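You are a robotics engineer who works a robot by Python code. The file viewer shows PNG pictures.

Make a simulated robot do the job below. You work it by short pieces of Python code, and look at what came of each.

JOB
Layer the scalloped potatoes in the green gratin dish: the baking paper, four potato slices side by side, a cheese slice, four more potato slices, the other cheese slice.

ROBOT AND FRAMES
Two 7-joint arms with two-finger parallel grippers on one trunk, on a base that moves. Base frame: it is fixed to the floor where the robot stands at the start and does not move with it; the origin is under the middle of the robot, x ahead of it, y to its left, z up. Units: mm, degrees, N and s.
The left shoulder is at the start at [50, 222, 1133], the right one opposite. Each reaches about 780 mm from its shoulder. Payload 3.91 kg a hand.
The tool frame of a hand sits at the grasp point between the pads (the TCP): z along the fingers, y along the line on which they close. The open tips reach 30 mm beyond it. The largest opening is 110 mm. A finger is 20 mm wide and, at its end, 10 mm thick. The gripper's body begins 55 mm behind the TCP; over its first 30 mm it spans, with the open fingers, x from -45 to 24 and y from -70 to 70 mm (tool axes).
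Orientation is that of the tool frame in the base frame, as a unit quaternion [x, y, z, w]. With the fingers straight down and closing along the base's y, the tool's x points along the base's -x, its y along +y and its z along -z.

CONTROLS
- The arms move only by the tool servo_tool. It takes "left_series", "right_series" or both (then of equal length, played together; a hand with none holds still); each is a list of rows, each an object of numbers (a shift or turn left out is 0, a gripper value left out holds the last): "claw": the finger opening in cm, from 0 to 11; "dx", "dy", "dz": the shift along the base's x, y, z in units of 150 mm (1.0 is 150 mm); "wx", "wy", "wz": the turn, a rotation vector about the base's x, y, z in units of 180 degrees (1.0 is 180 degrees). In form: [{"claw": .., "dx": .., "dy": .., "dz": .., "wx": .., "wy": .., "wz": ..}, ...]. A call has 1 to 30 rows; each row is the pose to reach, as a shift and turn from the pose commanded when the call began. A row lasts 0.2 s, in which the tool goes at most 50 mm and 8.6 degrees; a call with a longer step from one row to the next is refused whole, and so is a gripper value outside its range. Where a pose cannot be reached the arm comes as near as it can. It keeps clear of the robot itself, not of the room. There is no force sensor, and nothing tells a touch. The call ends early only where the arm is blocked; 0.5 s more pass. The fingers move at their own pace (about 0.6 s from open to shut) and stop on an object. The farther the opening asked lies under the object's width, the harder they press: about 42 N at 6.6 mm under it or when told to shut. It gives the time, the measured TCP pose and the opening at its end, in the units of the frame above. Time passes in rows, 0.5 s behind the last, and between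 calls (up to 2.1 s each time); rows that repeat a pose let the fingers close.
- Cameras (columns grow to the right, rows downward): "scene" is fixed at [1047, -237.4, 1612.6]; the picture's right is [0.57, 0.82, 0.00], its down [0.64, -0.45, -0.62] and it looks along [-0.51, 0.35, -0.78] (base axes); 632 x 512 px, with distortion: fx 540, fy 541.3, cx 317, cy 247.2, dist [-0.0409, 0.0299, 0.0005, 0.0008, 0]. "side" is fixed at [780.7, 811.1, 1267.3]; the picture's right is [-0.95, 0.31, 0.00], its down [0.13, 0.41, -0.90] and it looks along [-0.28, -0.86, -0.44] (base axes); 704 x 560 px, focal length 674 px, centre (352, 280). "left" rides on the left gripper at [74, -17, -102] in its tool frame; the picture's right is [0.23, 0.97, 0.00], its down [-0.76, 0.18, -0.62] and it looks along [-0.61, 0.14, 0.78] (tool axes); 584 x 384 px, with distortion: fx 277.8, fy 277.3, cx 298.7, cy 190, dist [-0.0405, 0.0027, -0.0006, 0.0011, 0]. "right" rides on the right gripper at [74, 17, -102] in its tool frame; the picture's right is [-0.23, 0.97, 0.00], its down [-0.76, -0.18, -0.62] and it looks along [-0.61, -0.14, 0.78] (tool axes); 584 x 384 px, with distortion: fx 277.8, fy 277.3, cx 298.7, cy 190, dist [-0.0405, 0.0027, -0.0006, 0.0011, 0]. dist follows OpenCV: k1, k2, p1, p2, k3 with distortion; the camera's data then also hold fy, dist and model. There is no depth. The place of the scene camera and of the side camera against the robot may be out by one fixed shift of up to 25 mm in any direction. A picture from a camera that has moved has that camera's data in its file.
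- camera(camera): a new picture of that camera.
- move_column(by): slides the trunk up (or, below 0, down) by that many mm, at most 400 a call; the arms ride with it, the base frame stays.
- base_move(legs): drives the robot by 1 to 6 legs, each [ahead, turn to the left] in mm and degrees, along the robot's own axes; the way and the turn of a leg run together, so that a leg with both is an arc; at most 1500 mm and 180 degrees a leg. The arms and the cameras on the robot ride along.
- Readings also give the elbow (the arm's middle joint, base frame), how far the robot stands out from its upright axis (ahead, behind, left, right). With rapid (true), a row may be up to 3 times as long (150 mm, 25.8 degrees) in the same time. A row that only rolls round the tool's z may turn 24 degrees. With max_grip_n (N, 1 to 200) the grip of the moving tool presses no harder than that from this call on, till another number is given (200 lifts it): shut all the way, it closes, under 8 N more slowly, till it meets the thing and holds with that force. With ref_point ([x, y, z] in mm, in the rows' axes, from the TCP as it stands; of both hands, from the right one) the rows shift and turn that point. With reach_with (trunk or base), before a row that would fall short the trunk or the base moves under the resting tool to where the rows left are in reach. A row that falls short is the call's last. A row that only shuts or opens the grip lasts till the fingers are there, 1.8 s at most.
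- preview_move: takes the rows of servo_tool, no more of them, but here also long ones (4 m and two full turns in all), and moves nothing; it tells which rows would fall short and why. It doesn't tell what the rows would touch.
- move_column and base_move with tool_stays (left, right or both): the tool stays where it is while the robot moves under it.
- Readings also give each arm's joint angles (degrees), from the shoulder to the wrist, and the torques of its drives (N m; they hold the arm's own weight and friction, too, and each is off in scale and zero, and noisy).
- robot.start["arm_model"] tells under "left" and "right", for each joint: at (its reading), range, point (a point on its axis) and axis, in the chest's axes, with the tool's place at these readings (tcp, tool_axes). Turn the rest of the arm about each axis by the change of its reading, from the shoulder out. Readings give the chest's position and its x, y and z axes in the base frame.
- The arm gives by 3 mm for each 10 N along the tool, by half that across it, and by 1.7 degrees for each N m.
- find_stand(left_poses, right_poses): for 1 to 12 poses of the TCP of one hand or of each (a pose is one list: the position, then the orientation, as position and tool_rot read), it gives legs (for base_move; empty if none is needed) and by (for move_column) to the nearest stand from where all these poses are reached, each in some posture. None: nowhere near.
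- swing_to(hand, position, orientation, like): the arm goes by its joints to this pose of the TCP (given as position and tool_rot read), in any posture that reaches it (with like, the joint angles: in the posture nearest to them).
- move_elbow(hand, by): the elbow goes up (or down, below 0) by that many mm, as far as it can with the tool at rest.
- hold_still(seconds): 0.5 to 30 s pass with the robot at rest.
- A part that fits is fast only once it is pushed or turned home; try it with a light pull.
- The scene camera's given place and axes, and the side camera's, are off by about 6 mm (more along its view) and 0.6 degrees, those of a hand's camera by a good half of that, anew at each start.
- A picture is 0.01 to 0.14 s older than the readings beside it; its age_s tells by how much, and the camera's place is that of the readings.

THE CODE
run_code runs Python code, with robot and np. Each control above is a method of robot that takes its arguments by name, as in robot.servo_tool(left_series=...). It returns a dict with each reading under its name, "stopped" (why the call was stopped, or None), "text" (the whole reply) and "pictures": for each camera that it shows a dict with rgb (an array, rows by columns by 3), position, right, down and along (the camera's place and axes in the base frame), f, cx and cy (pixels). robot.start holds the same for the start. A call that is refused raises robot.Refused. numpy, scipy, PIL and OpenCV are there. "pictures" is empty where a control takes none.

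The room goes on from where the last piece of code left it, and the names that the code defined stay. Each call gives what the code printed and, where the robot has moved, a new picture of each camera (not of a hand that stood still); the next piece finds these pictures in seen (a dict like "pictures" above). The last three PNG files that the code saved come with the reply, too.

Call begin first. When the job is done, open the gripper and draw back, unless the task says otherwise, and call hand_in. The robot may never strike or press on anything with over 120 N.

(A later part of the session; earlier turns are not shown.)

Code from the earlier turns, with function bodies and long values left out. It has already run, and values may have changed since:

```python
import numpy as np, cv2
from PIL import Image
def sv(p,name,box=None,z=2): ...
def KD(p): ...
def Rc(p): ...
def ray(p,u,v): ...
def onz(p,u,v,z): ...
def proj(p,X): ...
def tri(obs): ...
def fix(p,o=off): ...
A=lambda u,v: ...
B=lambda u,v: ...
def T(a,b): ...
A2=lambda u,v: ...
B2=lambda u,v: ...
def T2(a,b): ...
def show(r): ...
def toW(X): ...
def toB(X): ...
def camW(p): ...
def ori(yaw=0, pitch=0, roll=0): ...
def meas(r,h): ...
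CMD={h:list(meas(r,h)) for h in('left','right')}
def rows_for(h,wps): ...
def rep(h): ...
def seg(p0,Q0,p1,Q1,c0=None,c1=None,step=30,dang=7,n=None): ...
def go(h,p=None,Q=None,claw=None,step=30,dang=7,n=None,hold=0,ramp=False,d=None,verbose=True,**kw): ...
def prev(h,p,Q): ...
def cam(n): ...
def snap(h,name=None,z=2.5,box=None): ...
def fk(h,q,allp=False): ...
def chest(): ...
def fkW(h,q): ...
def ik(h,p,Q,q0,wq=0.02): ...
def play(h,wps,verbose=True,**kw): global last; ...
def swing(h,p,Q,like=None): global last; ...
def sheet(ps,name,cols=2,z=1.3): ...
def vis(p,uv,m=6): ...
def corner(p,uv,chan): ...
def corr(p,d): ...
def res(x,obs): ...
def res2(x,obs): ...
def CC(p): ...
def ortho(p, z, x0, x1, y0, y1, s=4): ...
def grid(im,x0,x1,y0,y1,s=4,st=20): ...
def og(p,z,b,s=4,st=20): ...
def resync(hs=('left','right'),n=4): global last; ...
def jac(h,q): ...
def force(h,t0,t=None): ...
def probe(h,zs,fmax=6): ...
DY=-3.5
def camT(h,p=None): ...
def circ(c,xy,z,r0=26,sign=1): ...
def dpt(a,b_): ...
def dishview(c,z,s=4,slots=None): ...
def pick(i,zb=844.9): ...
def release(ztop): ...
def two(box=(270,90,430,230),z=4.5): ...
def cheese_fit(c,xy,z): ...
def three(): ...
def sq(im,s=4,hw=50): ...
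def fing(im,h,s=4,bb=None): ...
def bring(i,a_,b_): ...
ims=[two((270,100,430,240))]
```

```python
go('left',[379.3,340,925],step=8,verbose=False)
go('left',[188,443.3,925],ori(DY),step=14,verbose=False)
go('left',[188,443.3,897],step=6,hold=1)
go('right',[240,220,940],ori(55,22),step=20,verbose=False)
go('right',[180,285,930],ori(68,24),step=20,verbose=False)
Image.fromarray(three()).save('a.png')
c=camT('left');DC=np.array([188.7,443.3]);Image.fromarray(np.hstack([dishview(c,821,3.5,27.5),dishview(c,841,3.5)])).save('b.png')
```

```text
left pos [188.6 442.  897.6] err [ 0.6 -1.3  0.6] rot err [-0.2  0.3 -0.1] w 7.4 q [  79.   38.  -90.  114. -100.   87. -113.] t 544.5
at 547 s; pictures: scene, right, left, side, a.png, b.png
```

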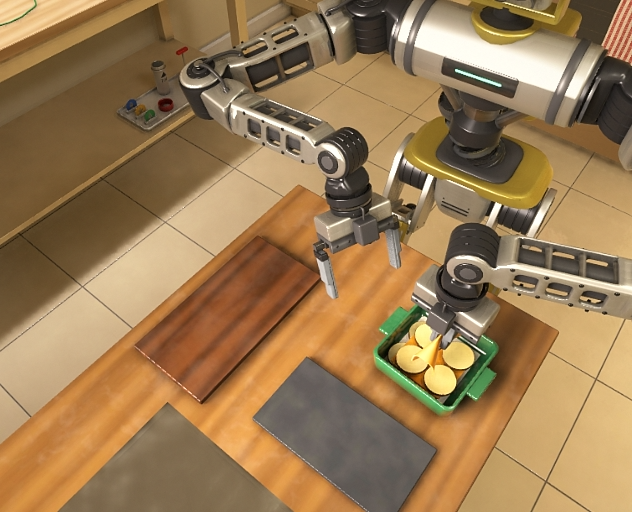

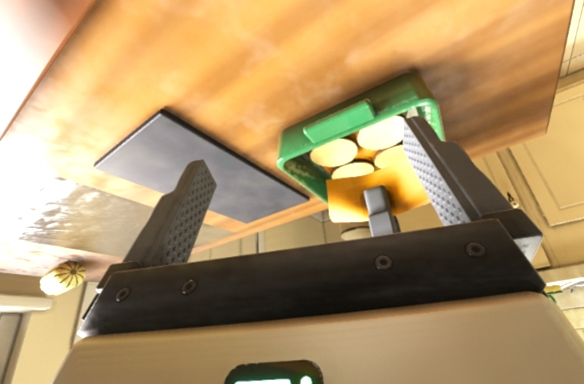

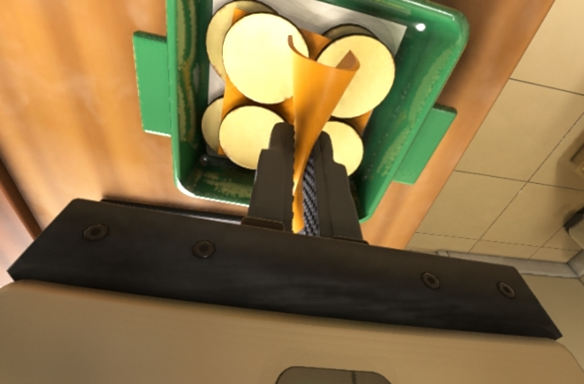

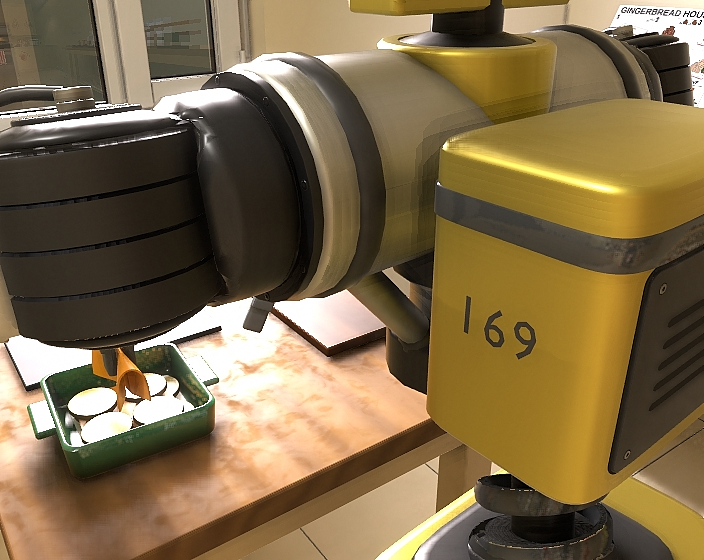

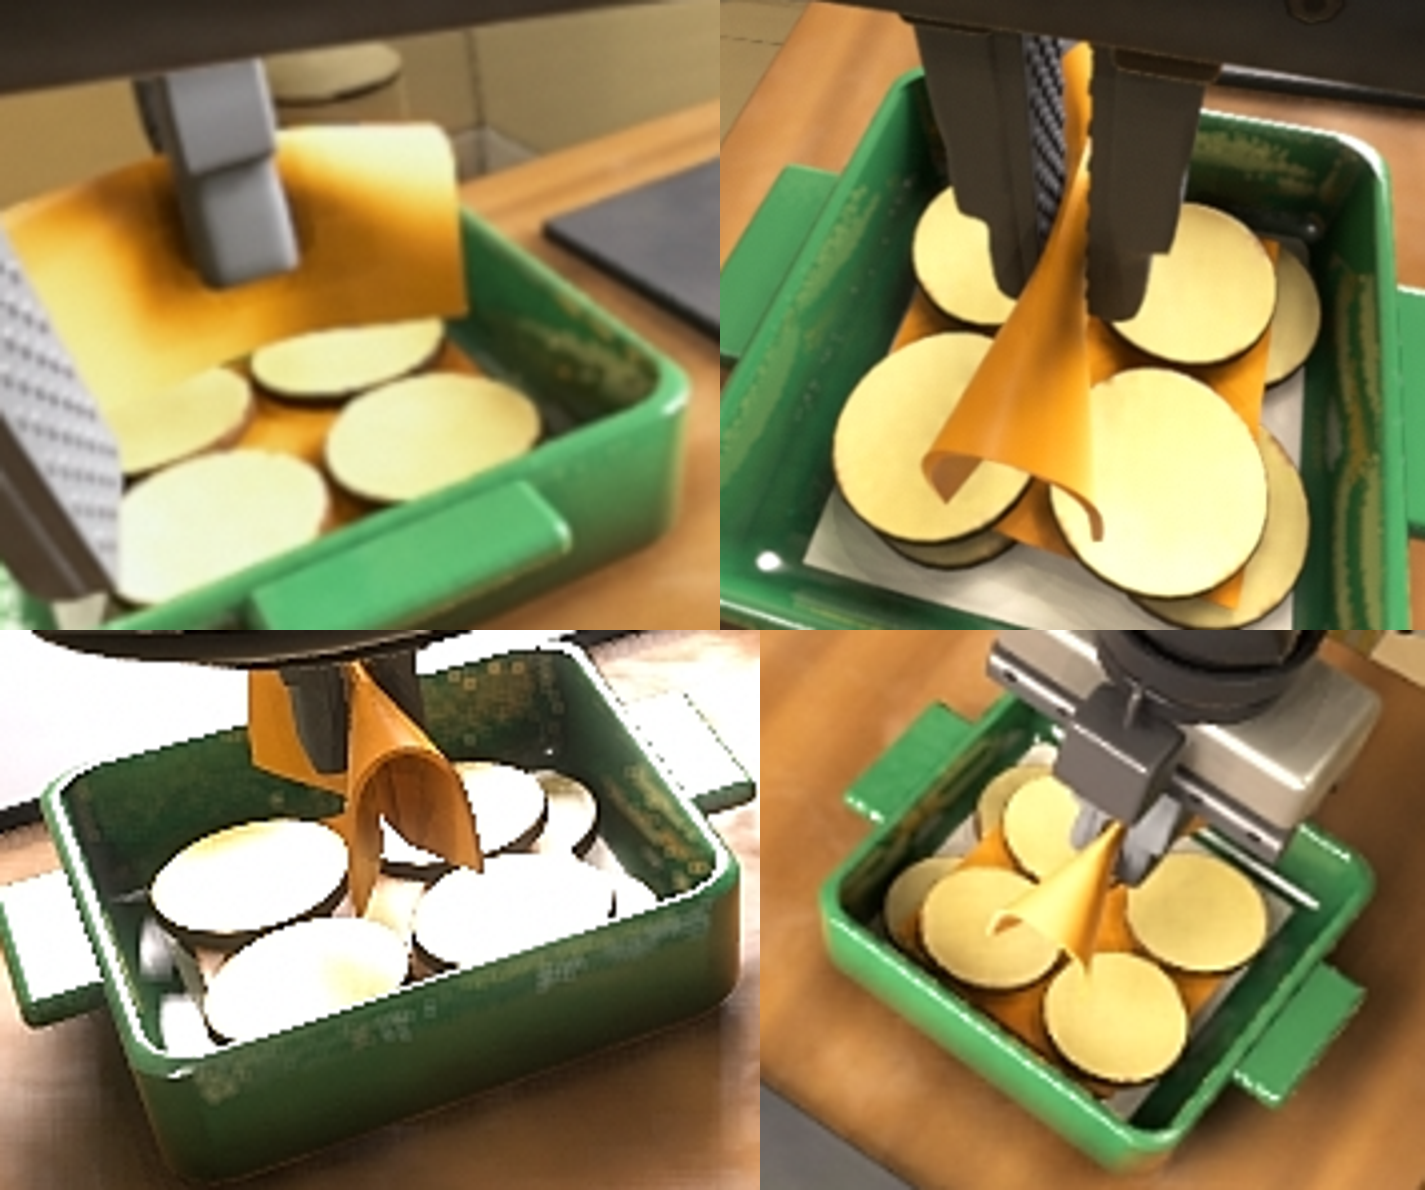

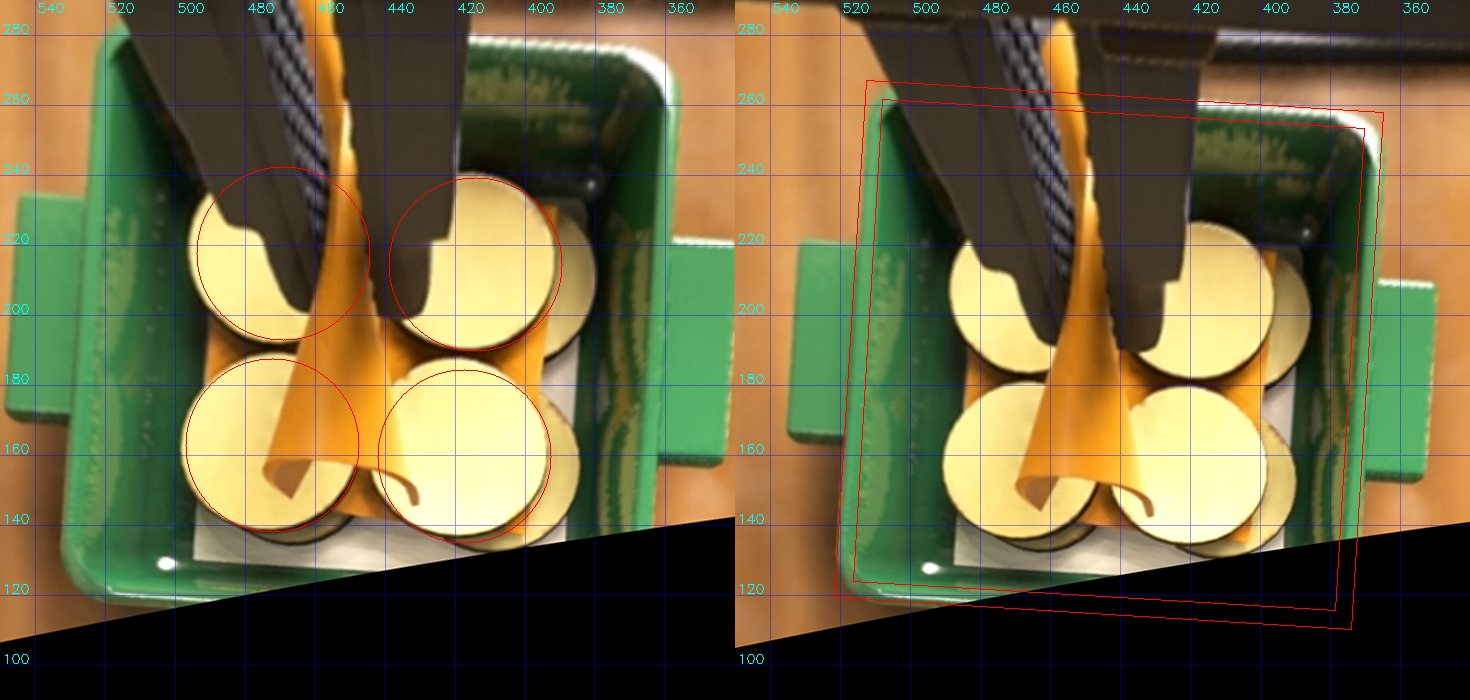

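```python
from PIL import Image
rep('left'); rep('right')
print(CMD)
Image.fromarray(three()).save('a.png')
```

```text
left pos [188.4 441.7 898. ] err [ 0.4 -1.6  1. ] rot err [-0.2  0.1 -0.1] w 7.4 q [  79.   38.  -90.  114. -100.   87. -113.] t 547.3
right pos [181.2 284.5 928. ] err [ 1.2 -0.5 -2. ] rot err [-0.   0.1 -0.2] w 110.2 q [  73.   39.  -82.  126. -112.   73. -156.] t 547.3
{'left': [array([188. , 443.3, 897. ]), Rotation.from_matrix(array([[-1. ,  0.1, -0. ],
                            [ 0.1,  1. ,  0. ],
                            [ 0. , -0. , -1. ]]))], 'right': [array([180., 285., 930.]), Rotation.from_matrix(array([[-0.3, -0.9,  0.2],
                            [-0.8,  0.4,  0.4],
                            [-0.4, -0. , -0.9]]))]}
at 547 s; pictures: a.png
```

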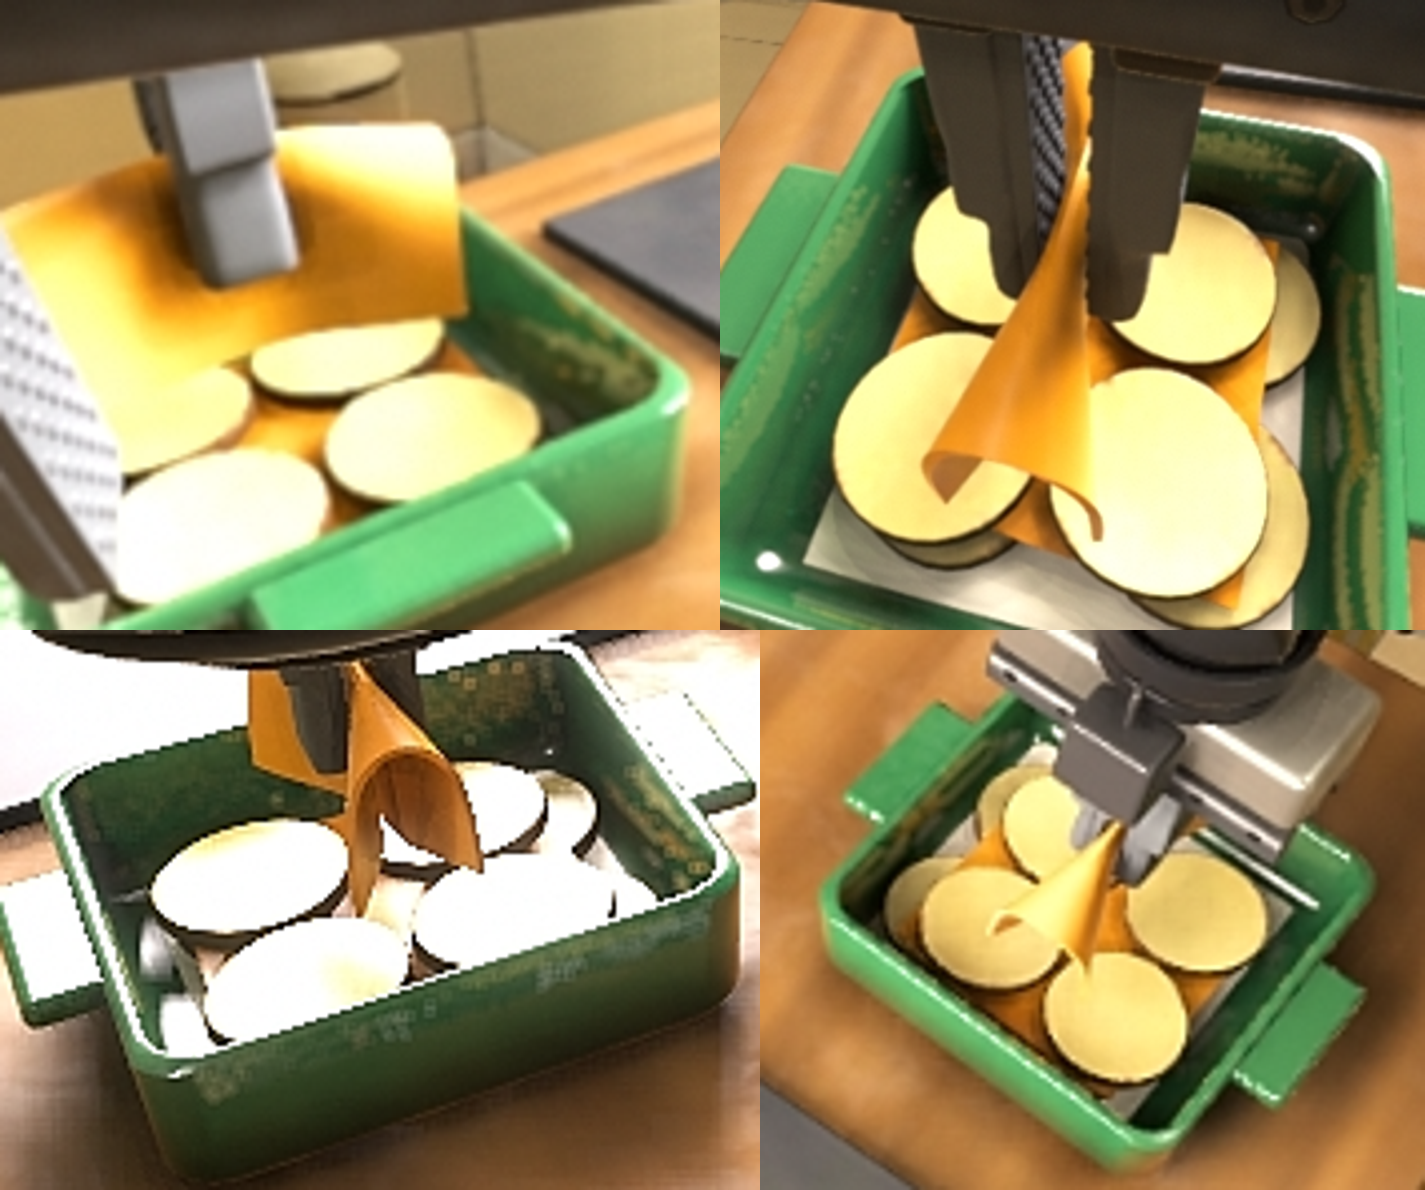

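```python
go('left',[186,443,896],step=3,hold=2)
go('left',claw=105,n=1,hold=5,max_grip_n=200)
rep('left')
Image.fromarray(three()).save('a.png')
```

```text
left pos [186.9 442.8 896.6] err [ 0.9 -0.2  0.6] rot err [-0.2  0.1 -0.1] w 7.4 q [  79.   39.  -90.  114. -100.   87. -112.] t 548.0
left pos [186.9 442.8 896.6] err [ 0.9 -0.2  0.6] rot err [-0.2  0.1 -0.1] w 105.5 q [  79.   39.  -90.  114. -100.   87. -112.] t 550.1
left pos [186.9 442.8 896.6] err [ 0.9 -0.2  0.6] rot err [-0.2  0.1 -0.1] w 105.5 q [  79.   39.  -90.  114. -100.   87. -112.] t 550.1
at 550 s; pictures: scene, left, side, a.png
```

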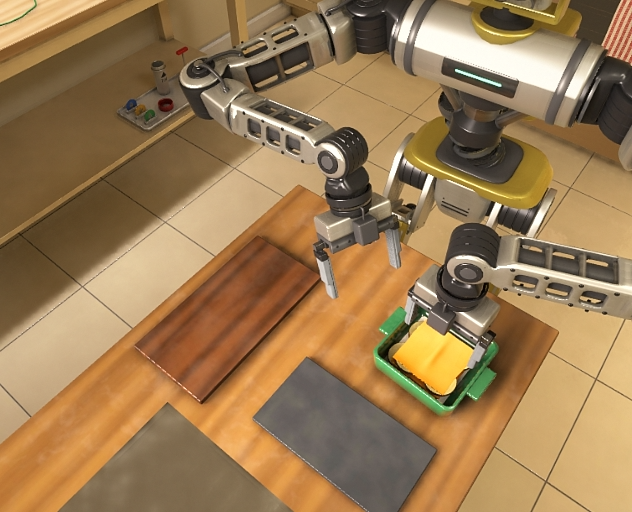

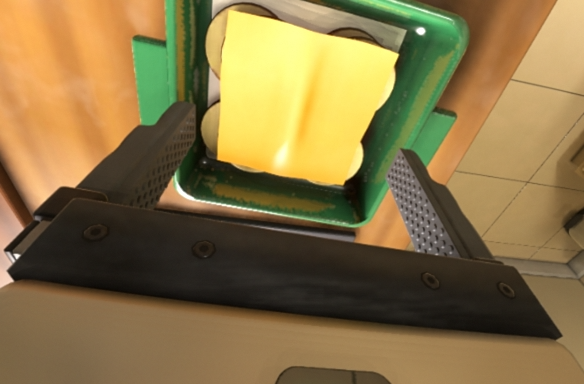

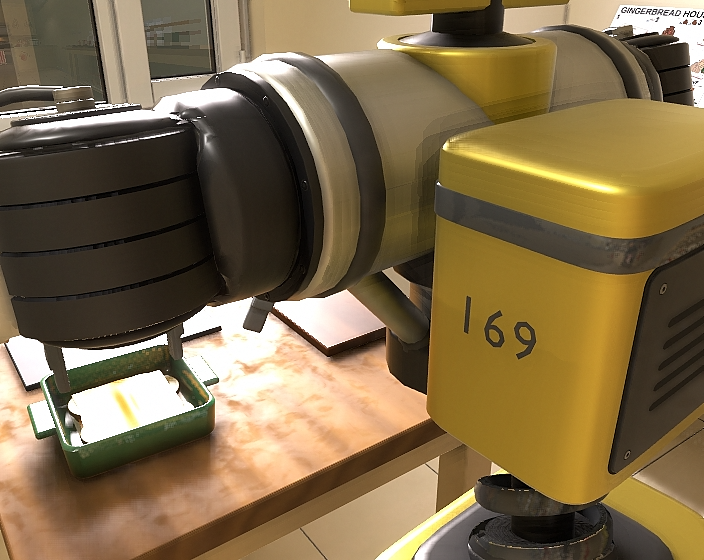

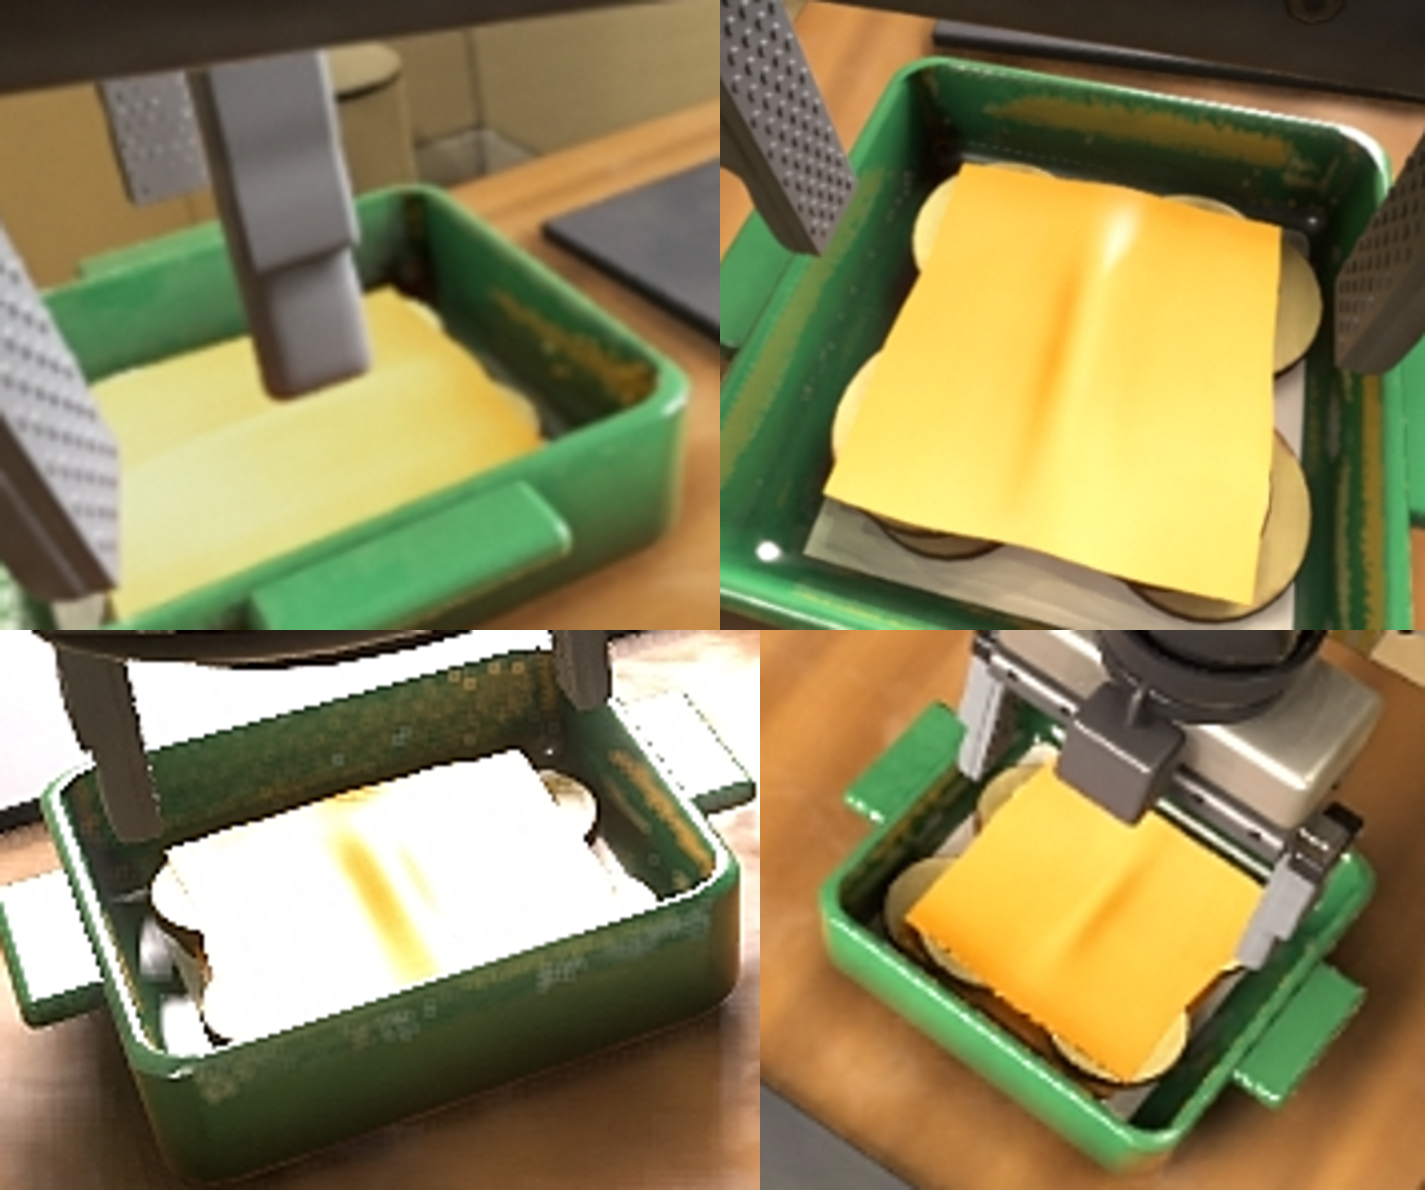

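```python
import inspect
go('left',[186,443,960],step=20)
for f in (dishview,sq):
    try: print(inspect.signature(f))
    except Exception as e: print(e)
Image.fromarray(three()).save('a.png')
```

```text
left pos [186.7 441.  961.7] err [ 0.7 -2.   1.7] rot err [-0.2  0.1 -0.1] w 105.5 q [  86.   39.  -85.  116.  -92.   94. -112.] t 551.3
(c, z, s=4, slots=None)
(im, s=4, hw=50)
at 551 s; pictures: scene, left, side, a.png
```

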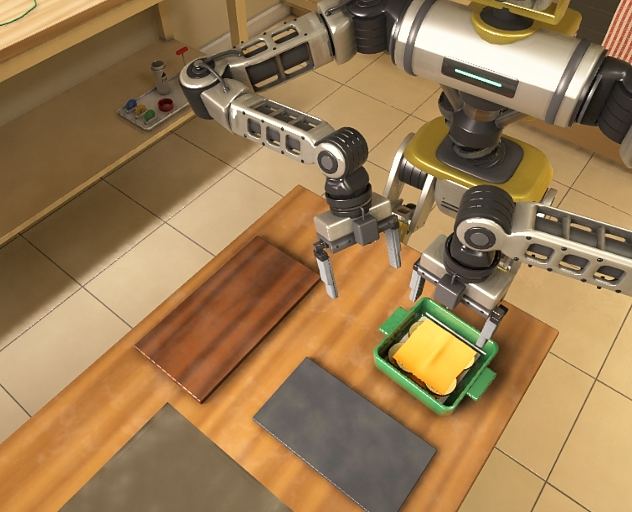

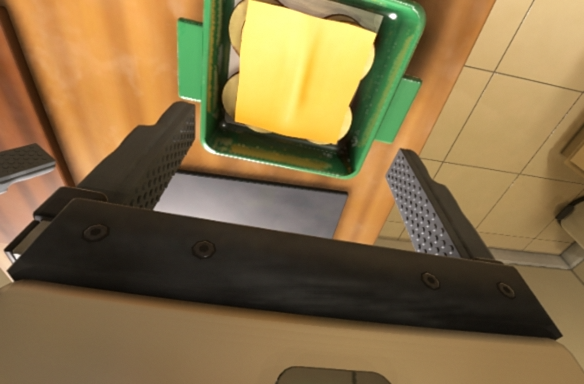

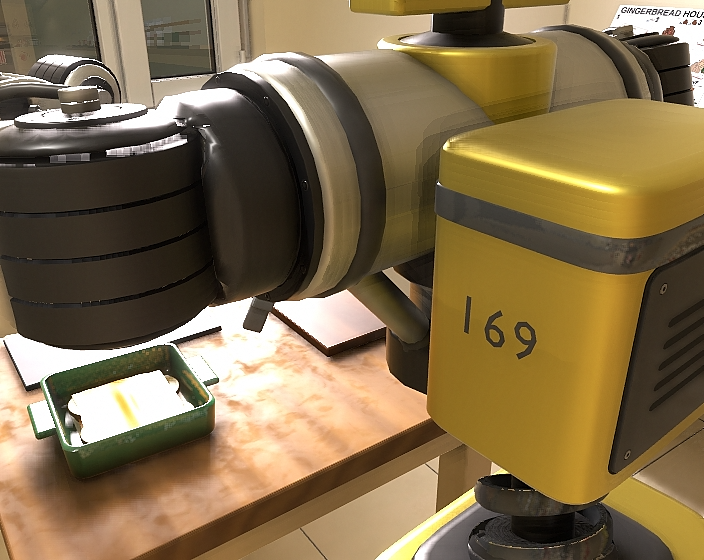

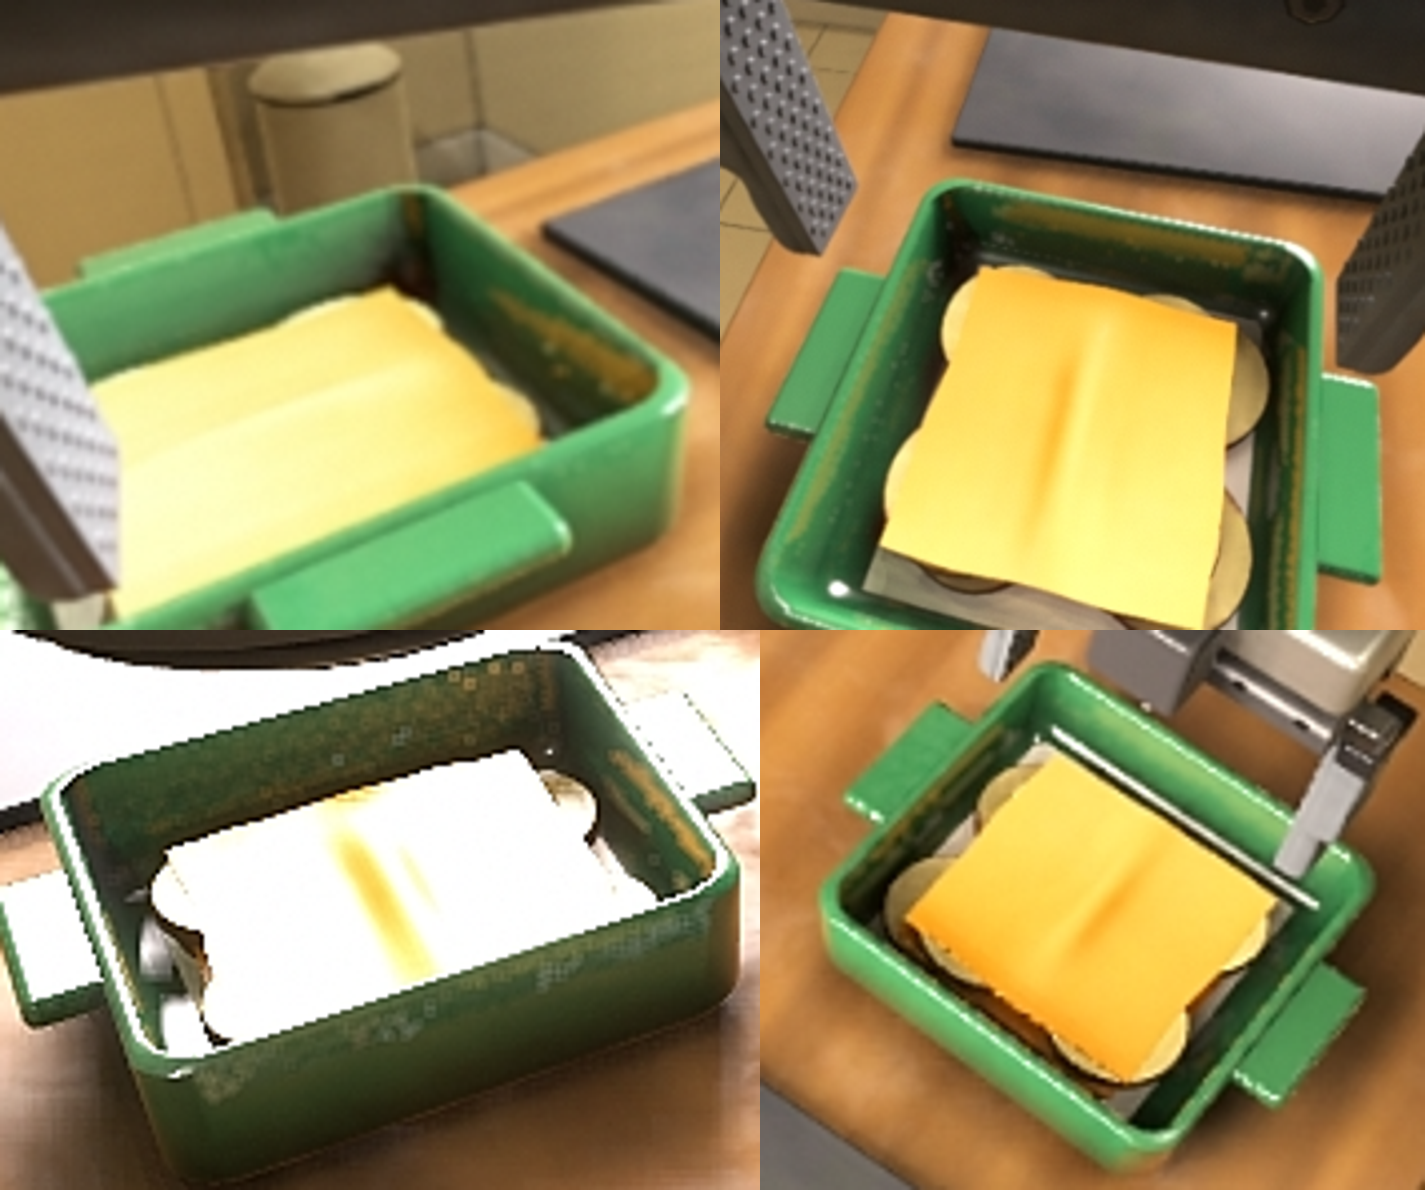

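```python
go('left',[150,443,960],step=20)
try:
    im=dishview(camT('left'),823)
    im=sq(im,4)
    (im if isinstance(im,Image.Image) else Image.fromarray(im)).save('b.png')
except Exception as e:
    print('err',e)
go('left',[170,480,1020],step=25)
go('left',[190,730,1020],step=35)
go('right',[200,240,1000],step=25)
go('right',[260,90,1000],ori(20,0),step=30)
r=robot.hold_still(seconds=3)
sv(cam('scene'),'c.png',(350,280,520,430),5)
```

```text
left pos [150.6 444.4 959.3] err [ 0.6  1.4 -0.7] rot err [-0.2  0.  -0.1] w 105.5 q [  85.   42.  -84.  124.  -92.   94. -106.] t 552.1
left pos [ 170.3  479.6 1021.2] err [ 0.3 -0.4  1.2] rot err [-0.2  0.3 -0.1] w 105.5 q [  91.   46.  -79.  120.  -83.  100. -114.] t 553.2
left pos [ 188.7  728.9 1020.8] err [-1.3 -1.1  0.8] rot err [-0.2  0.3 -0.1] w 105.5 q [  86.   76.  -75.  101.  -88.  101. -163.] t 555.3
right pos [201.3 238.4 999.2] err [ 1.3 -1.6 -0.8] rot err [0.  0.  0.2] w 110.2 q [  80.   47.  -74.  126.  -97.   77. -166.] t 556.5
right pos [261.2  89.3 997.7] err [ 1.2 -0.7 -2.3] rot err [-0.2 -0.  -0.3] w 110.2 q [  84.   55.  -77.  108.  -90.  100. -142.] t 558.6
at 562 s; pictures: scene, right, left, side, b.png, c.png
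```

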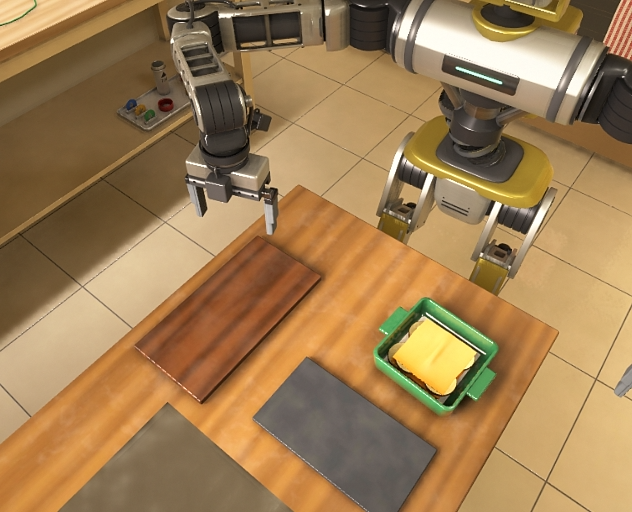

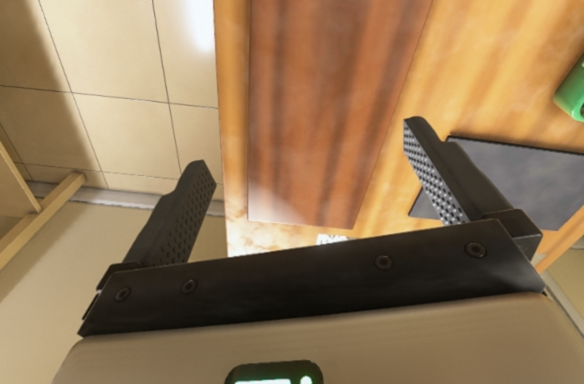

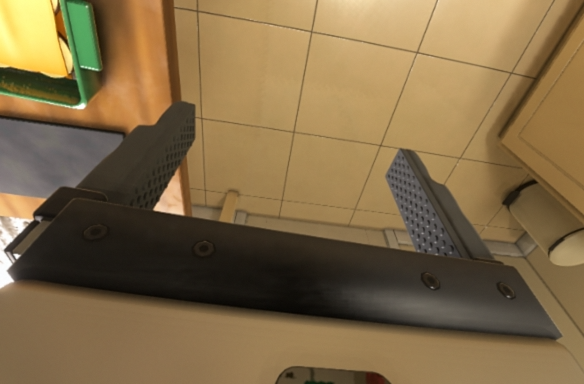

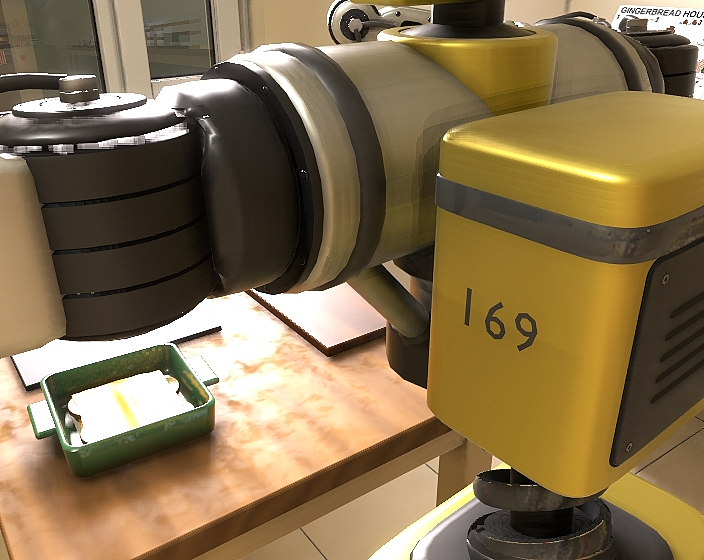

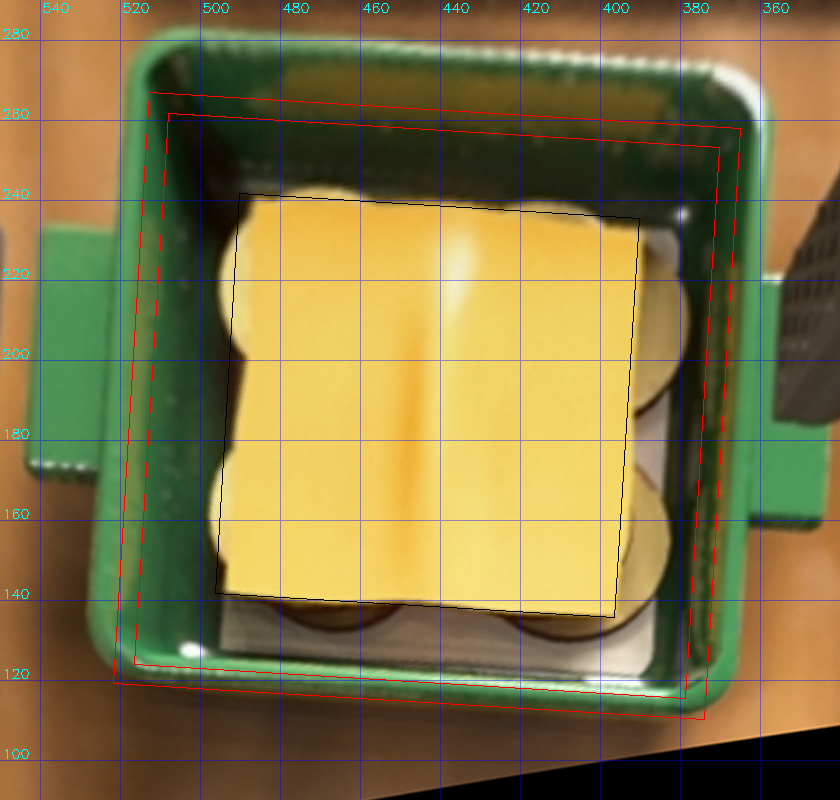

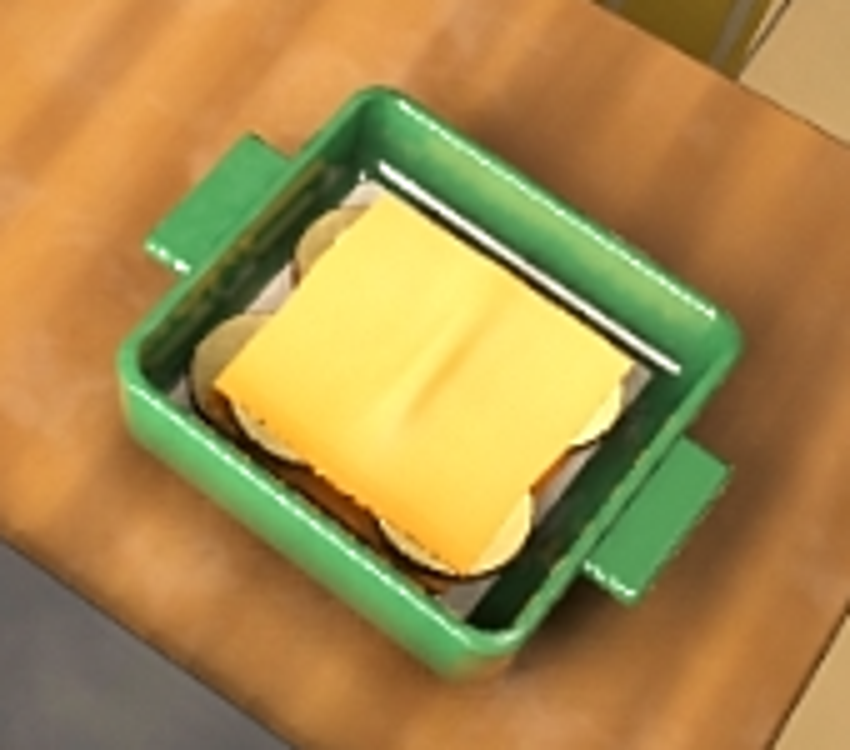

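Request:
hand_in()

```text
Handed in.
```

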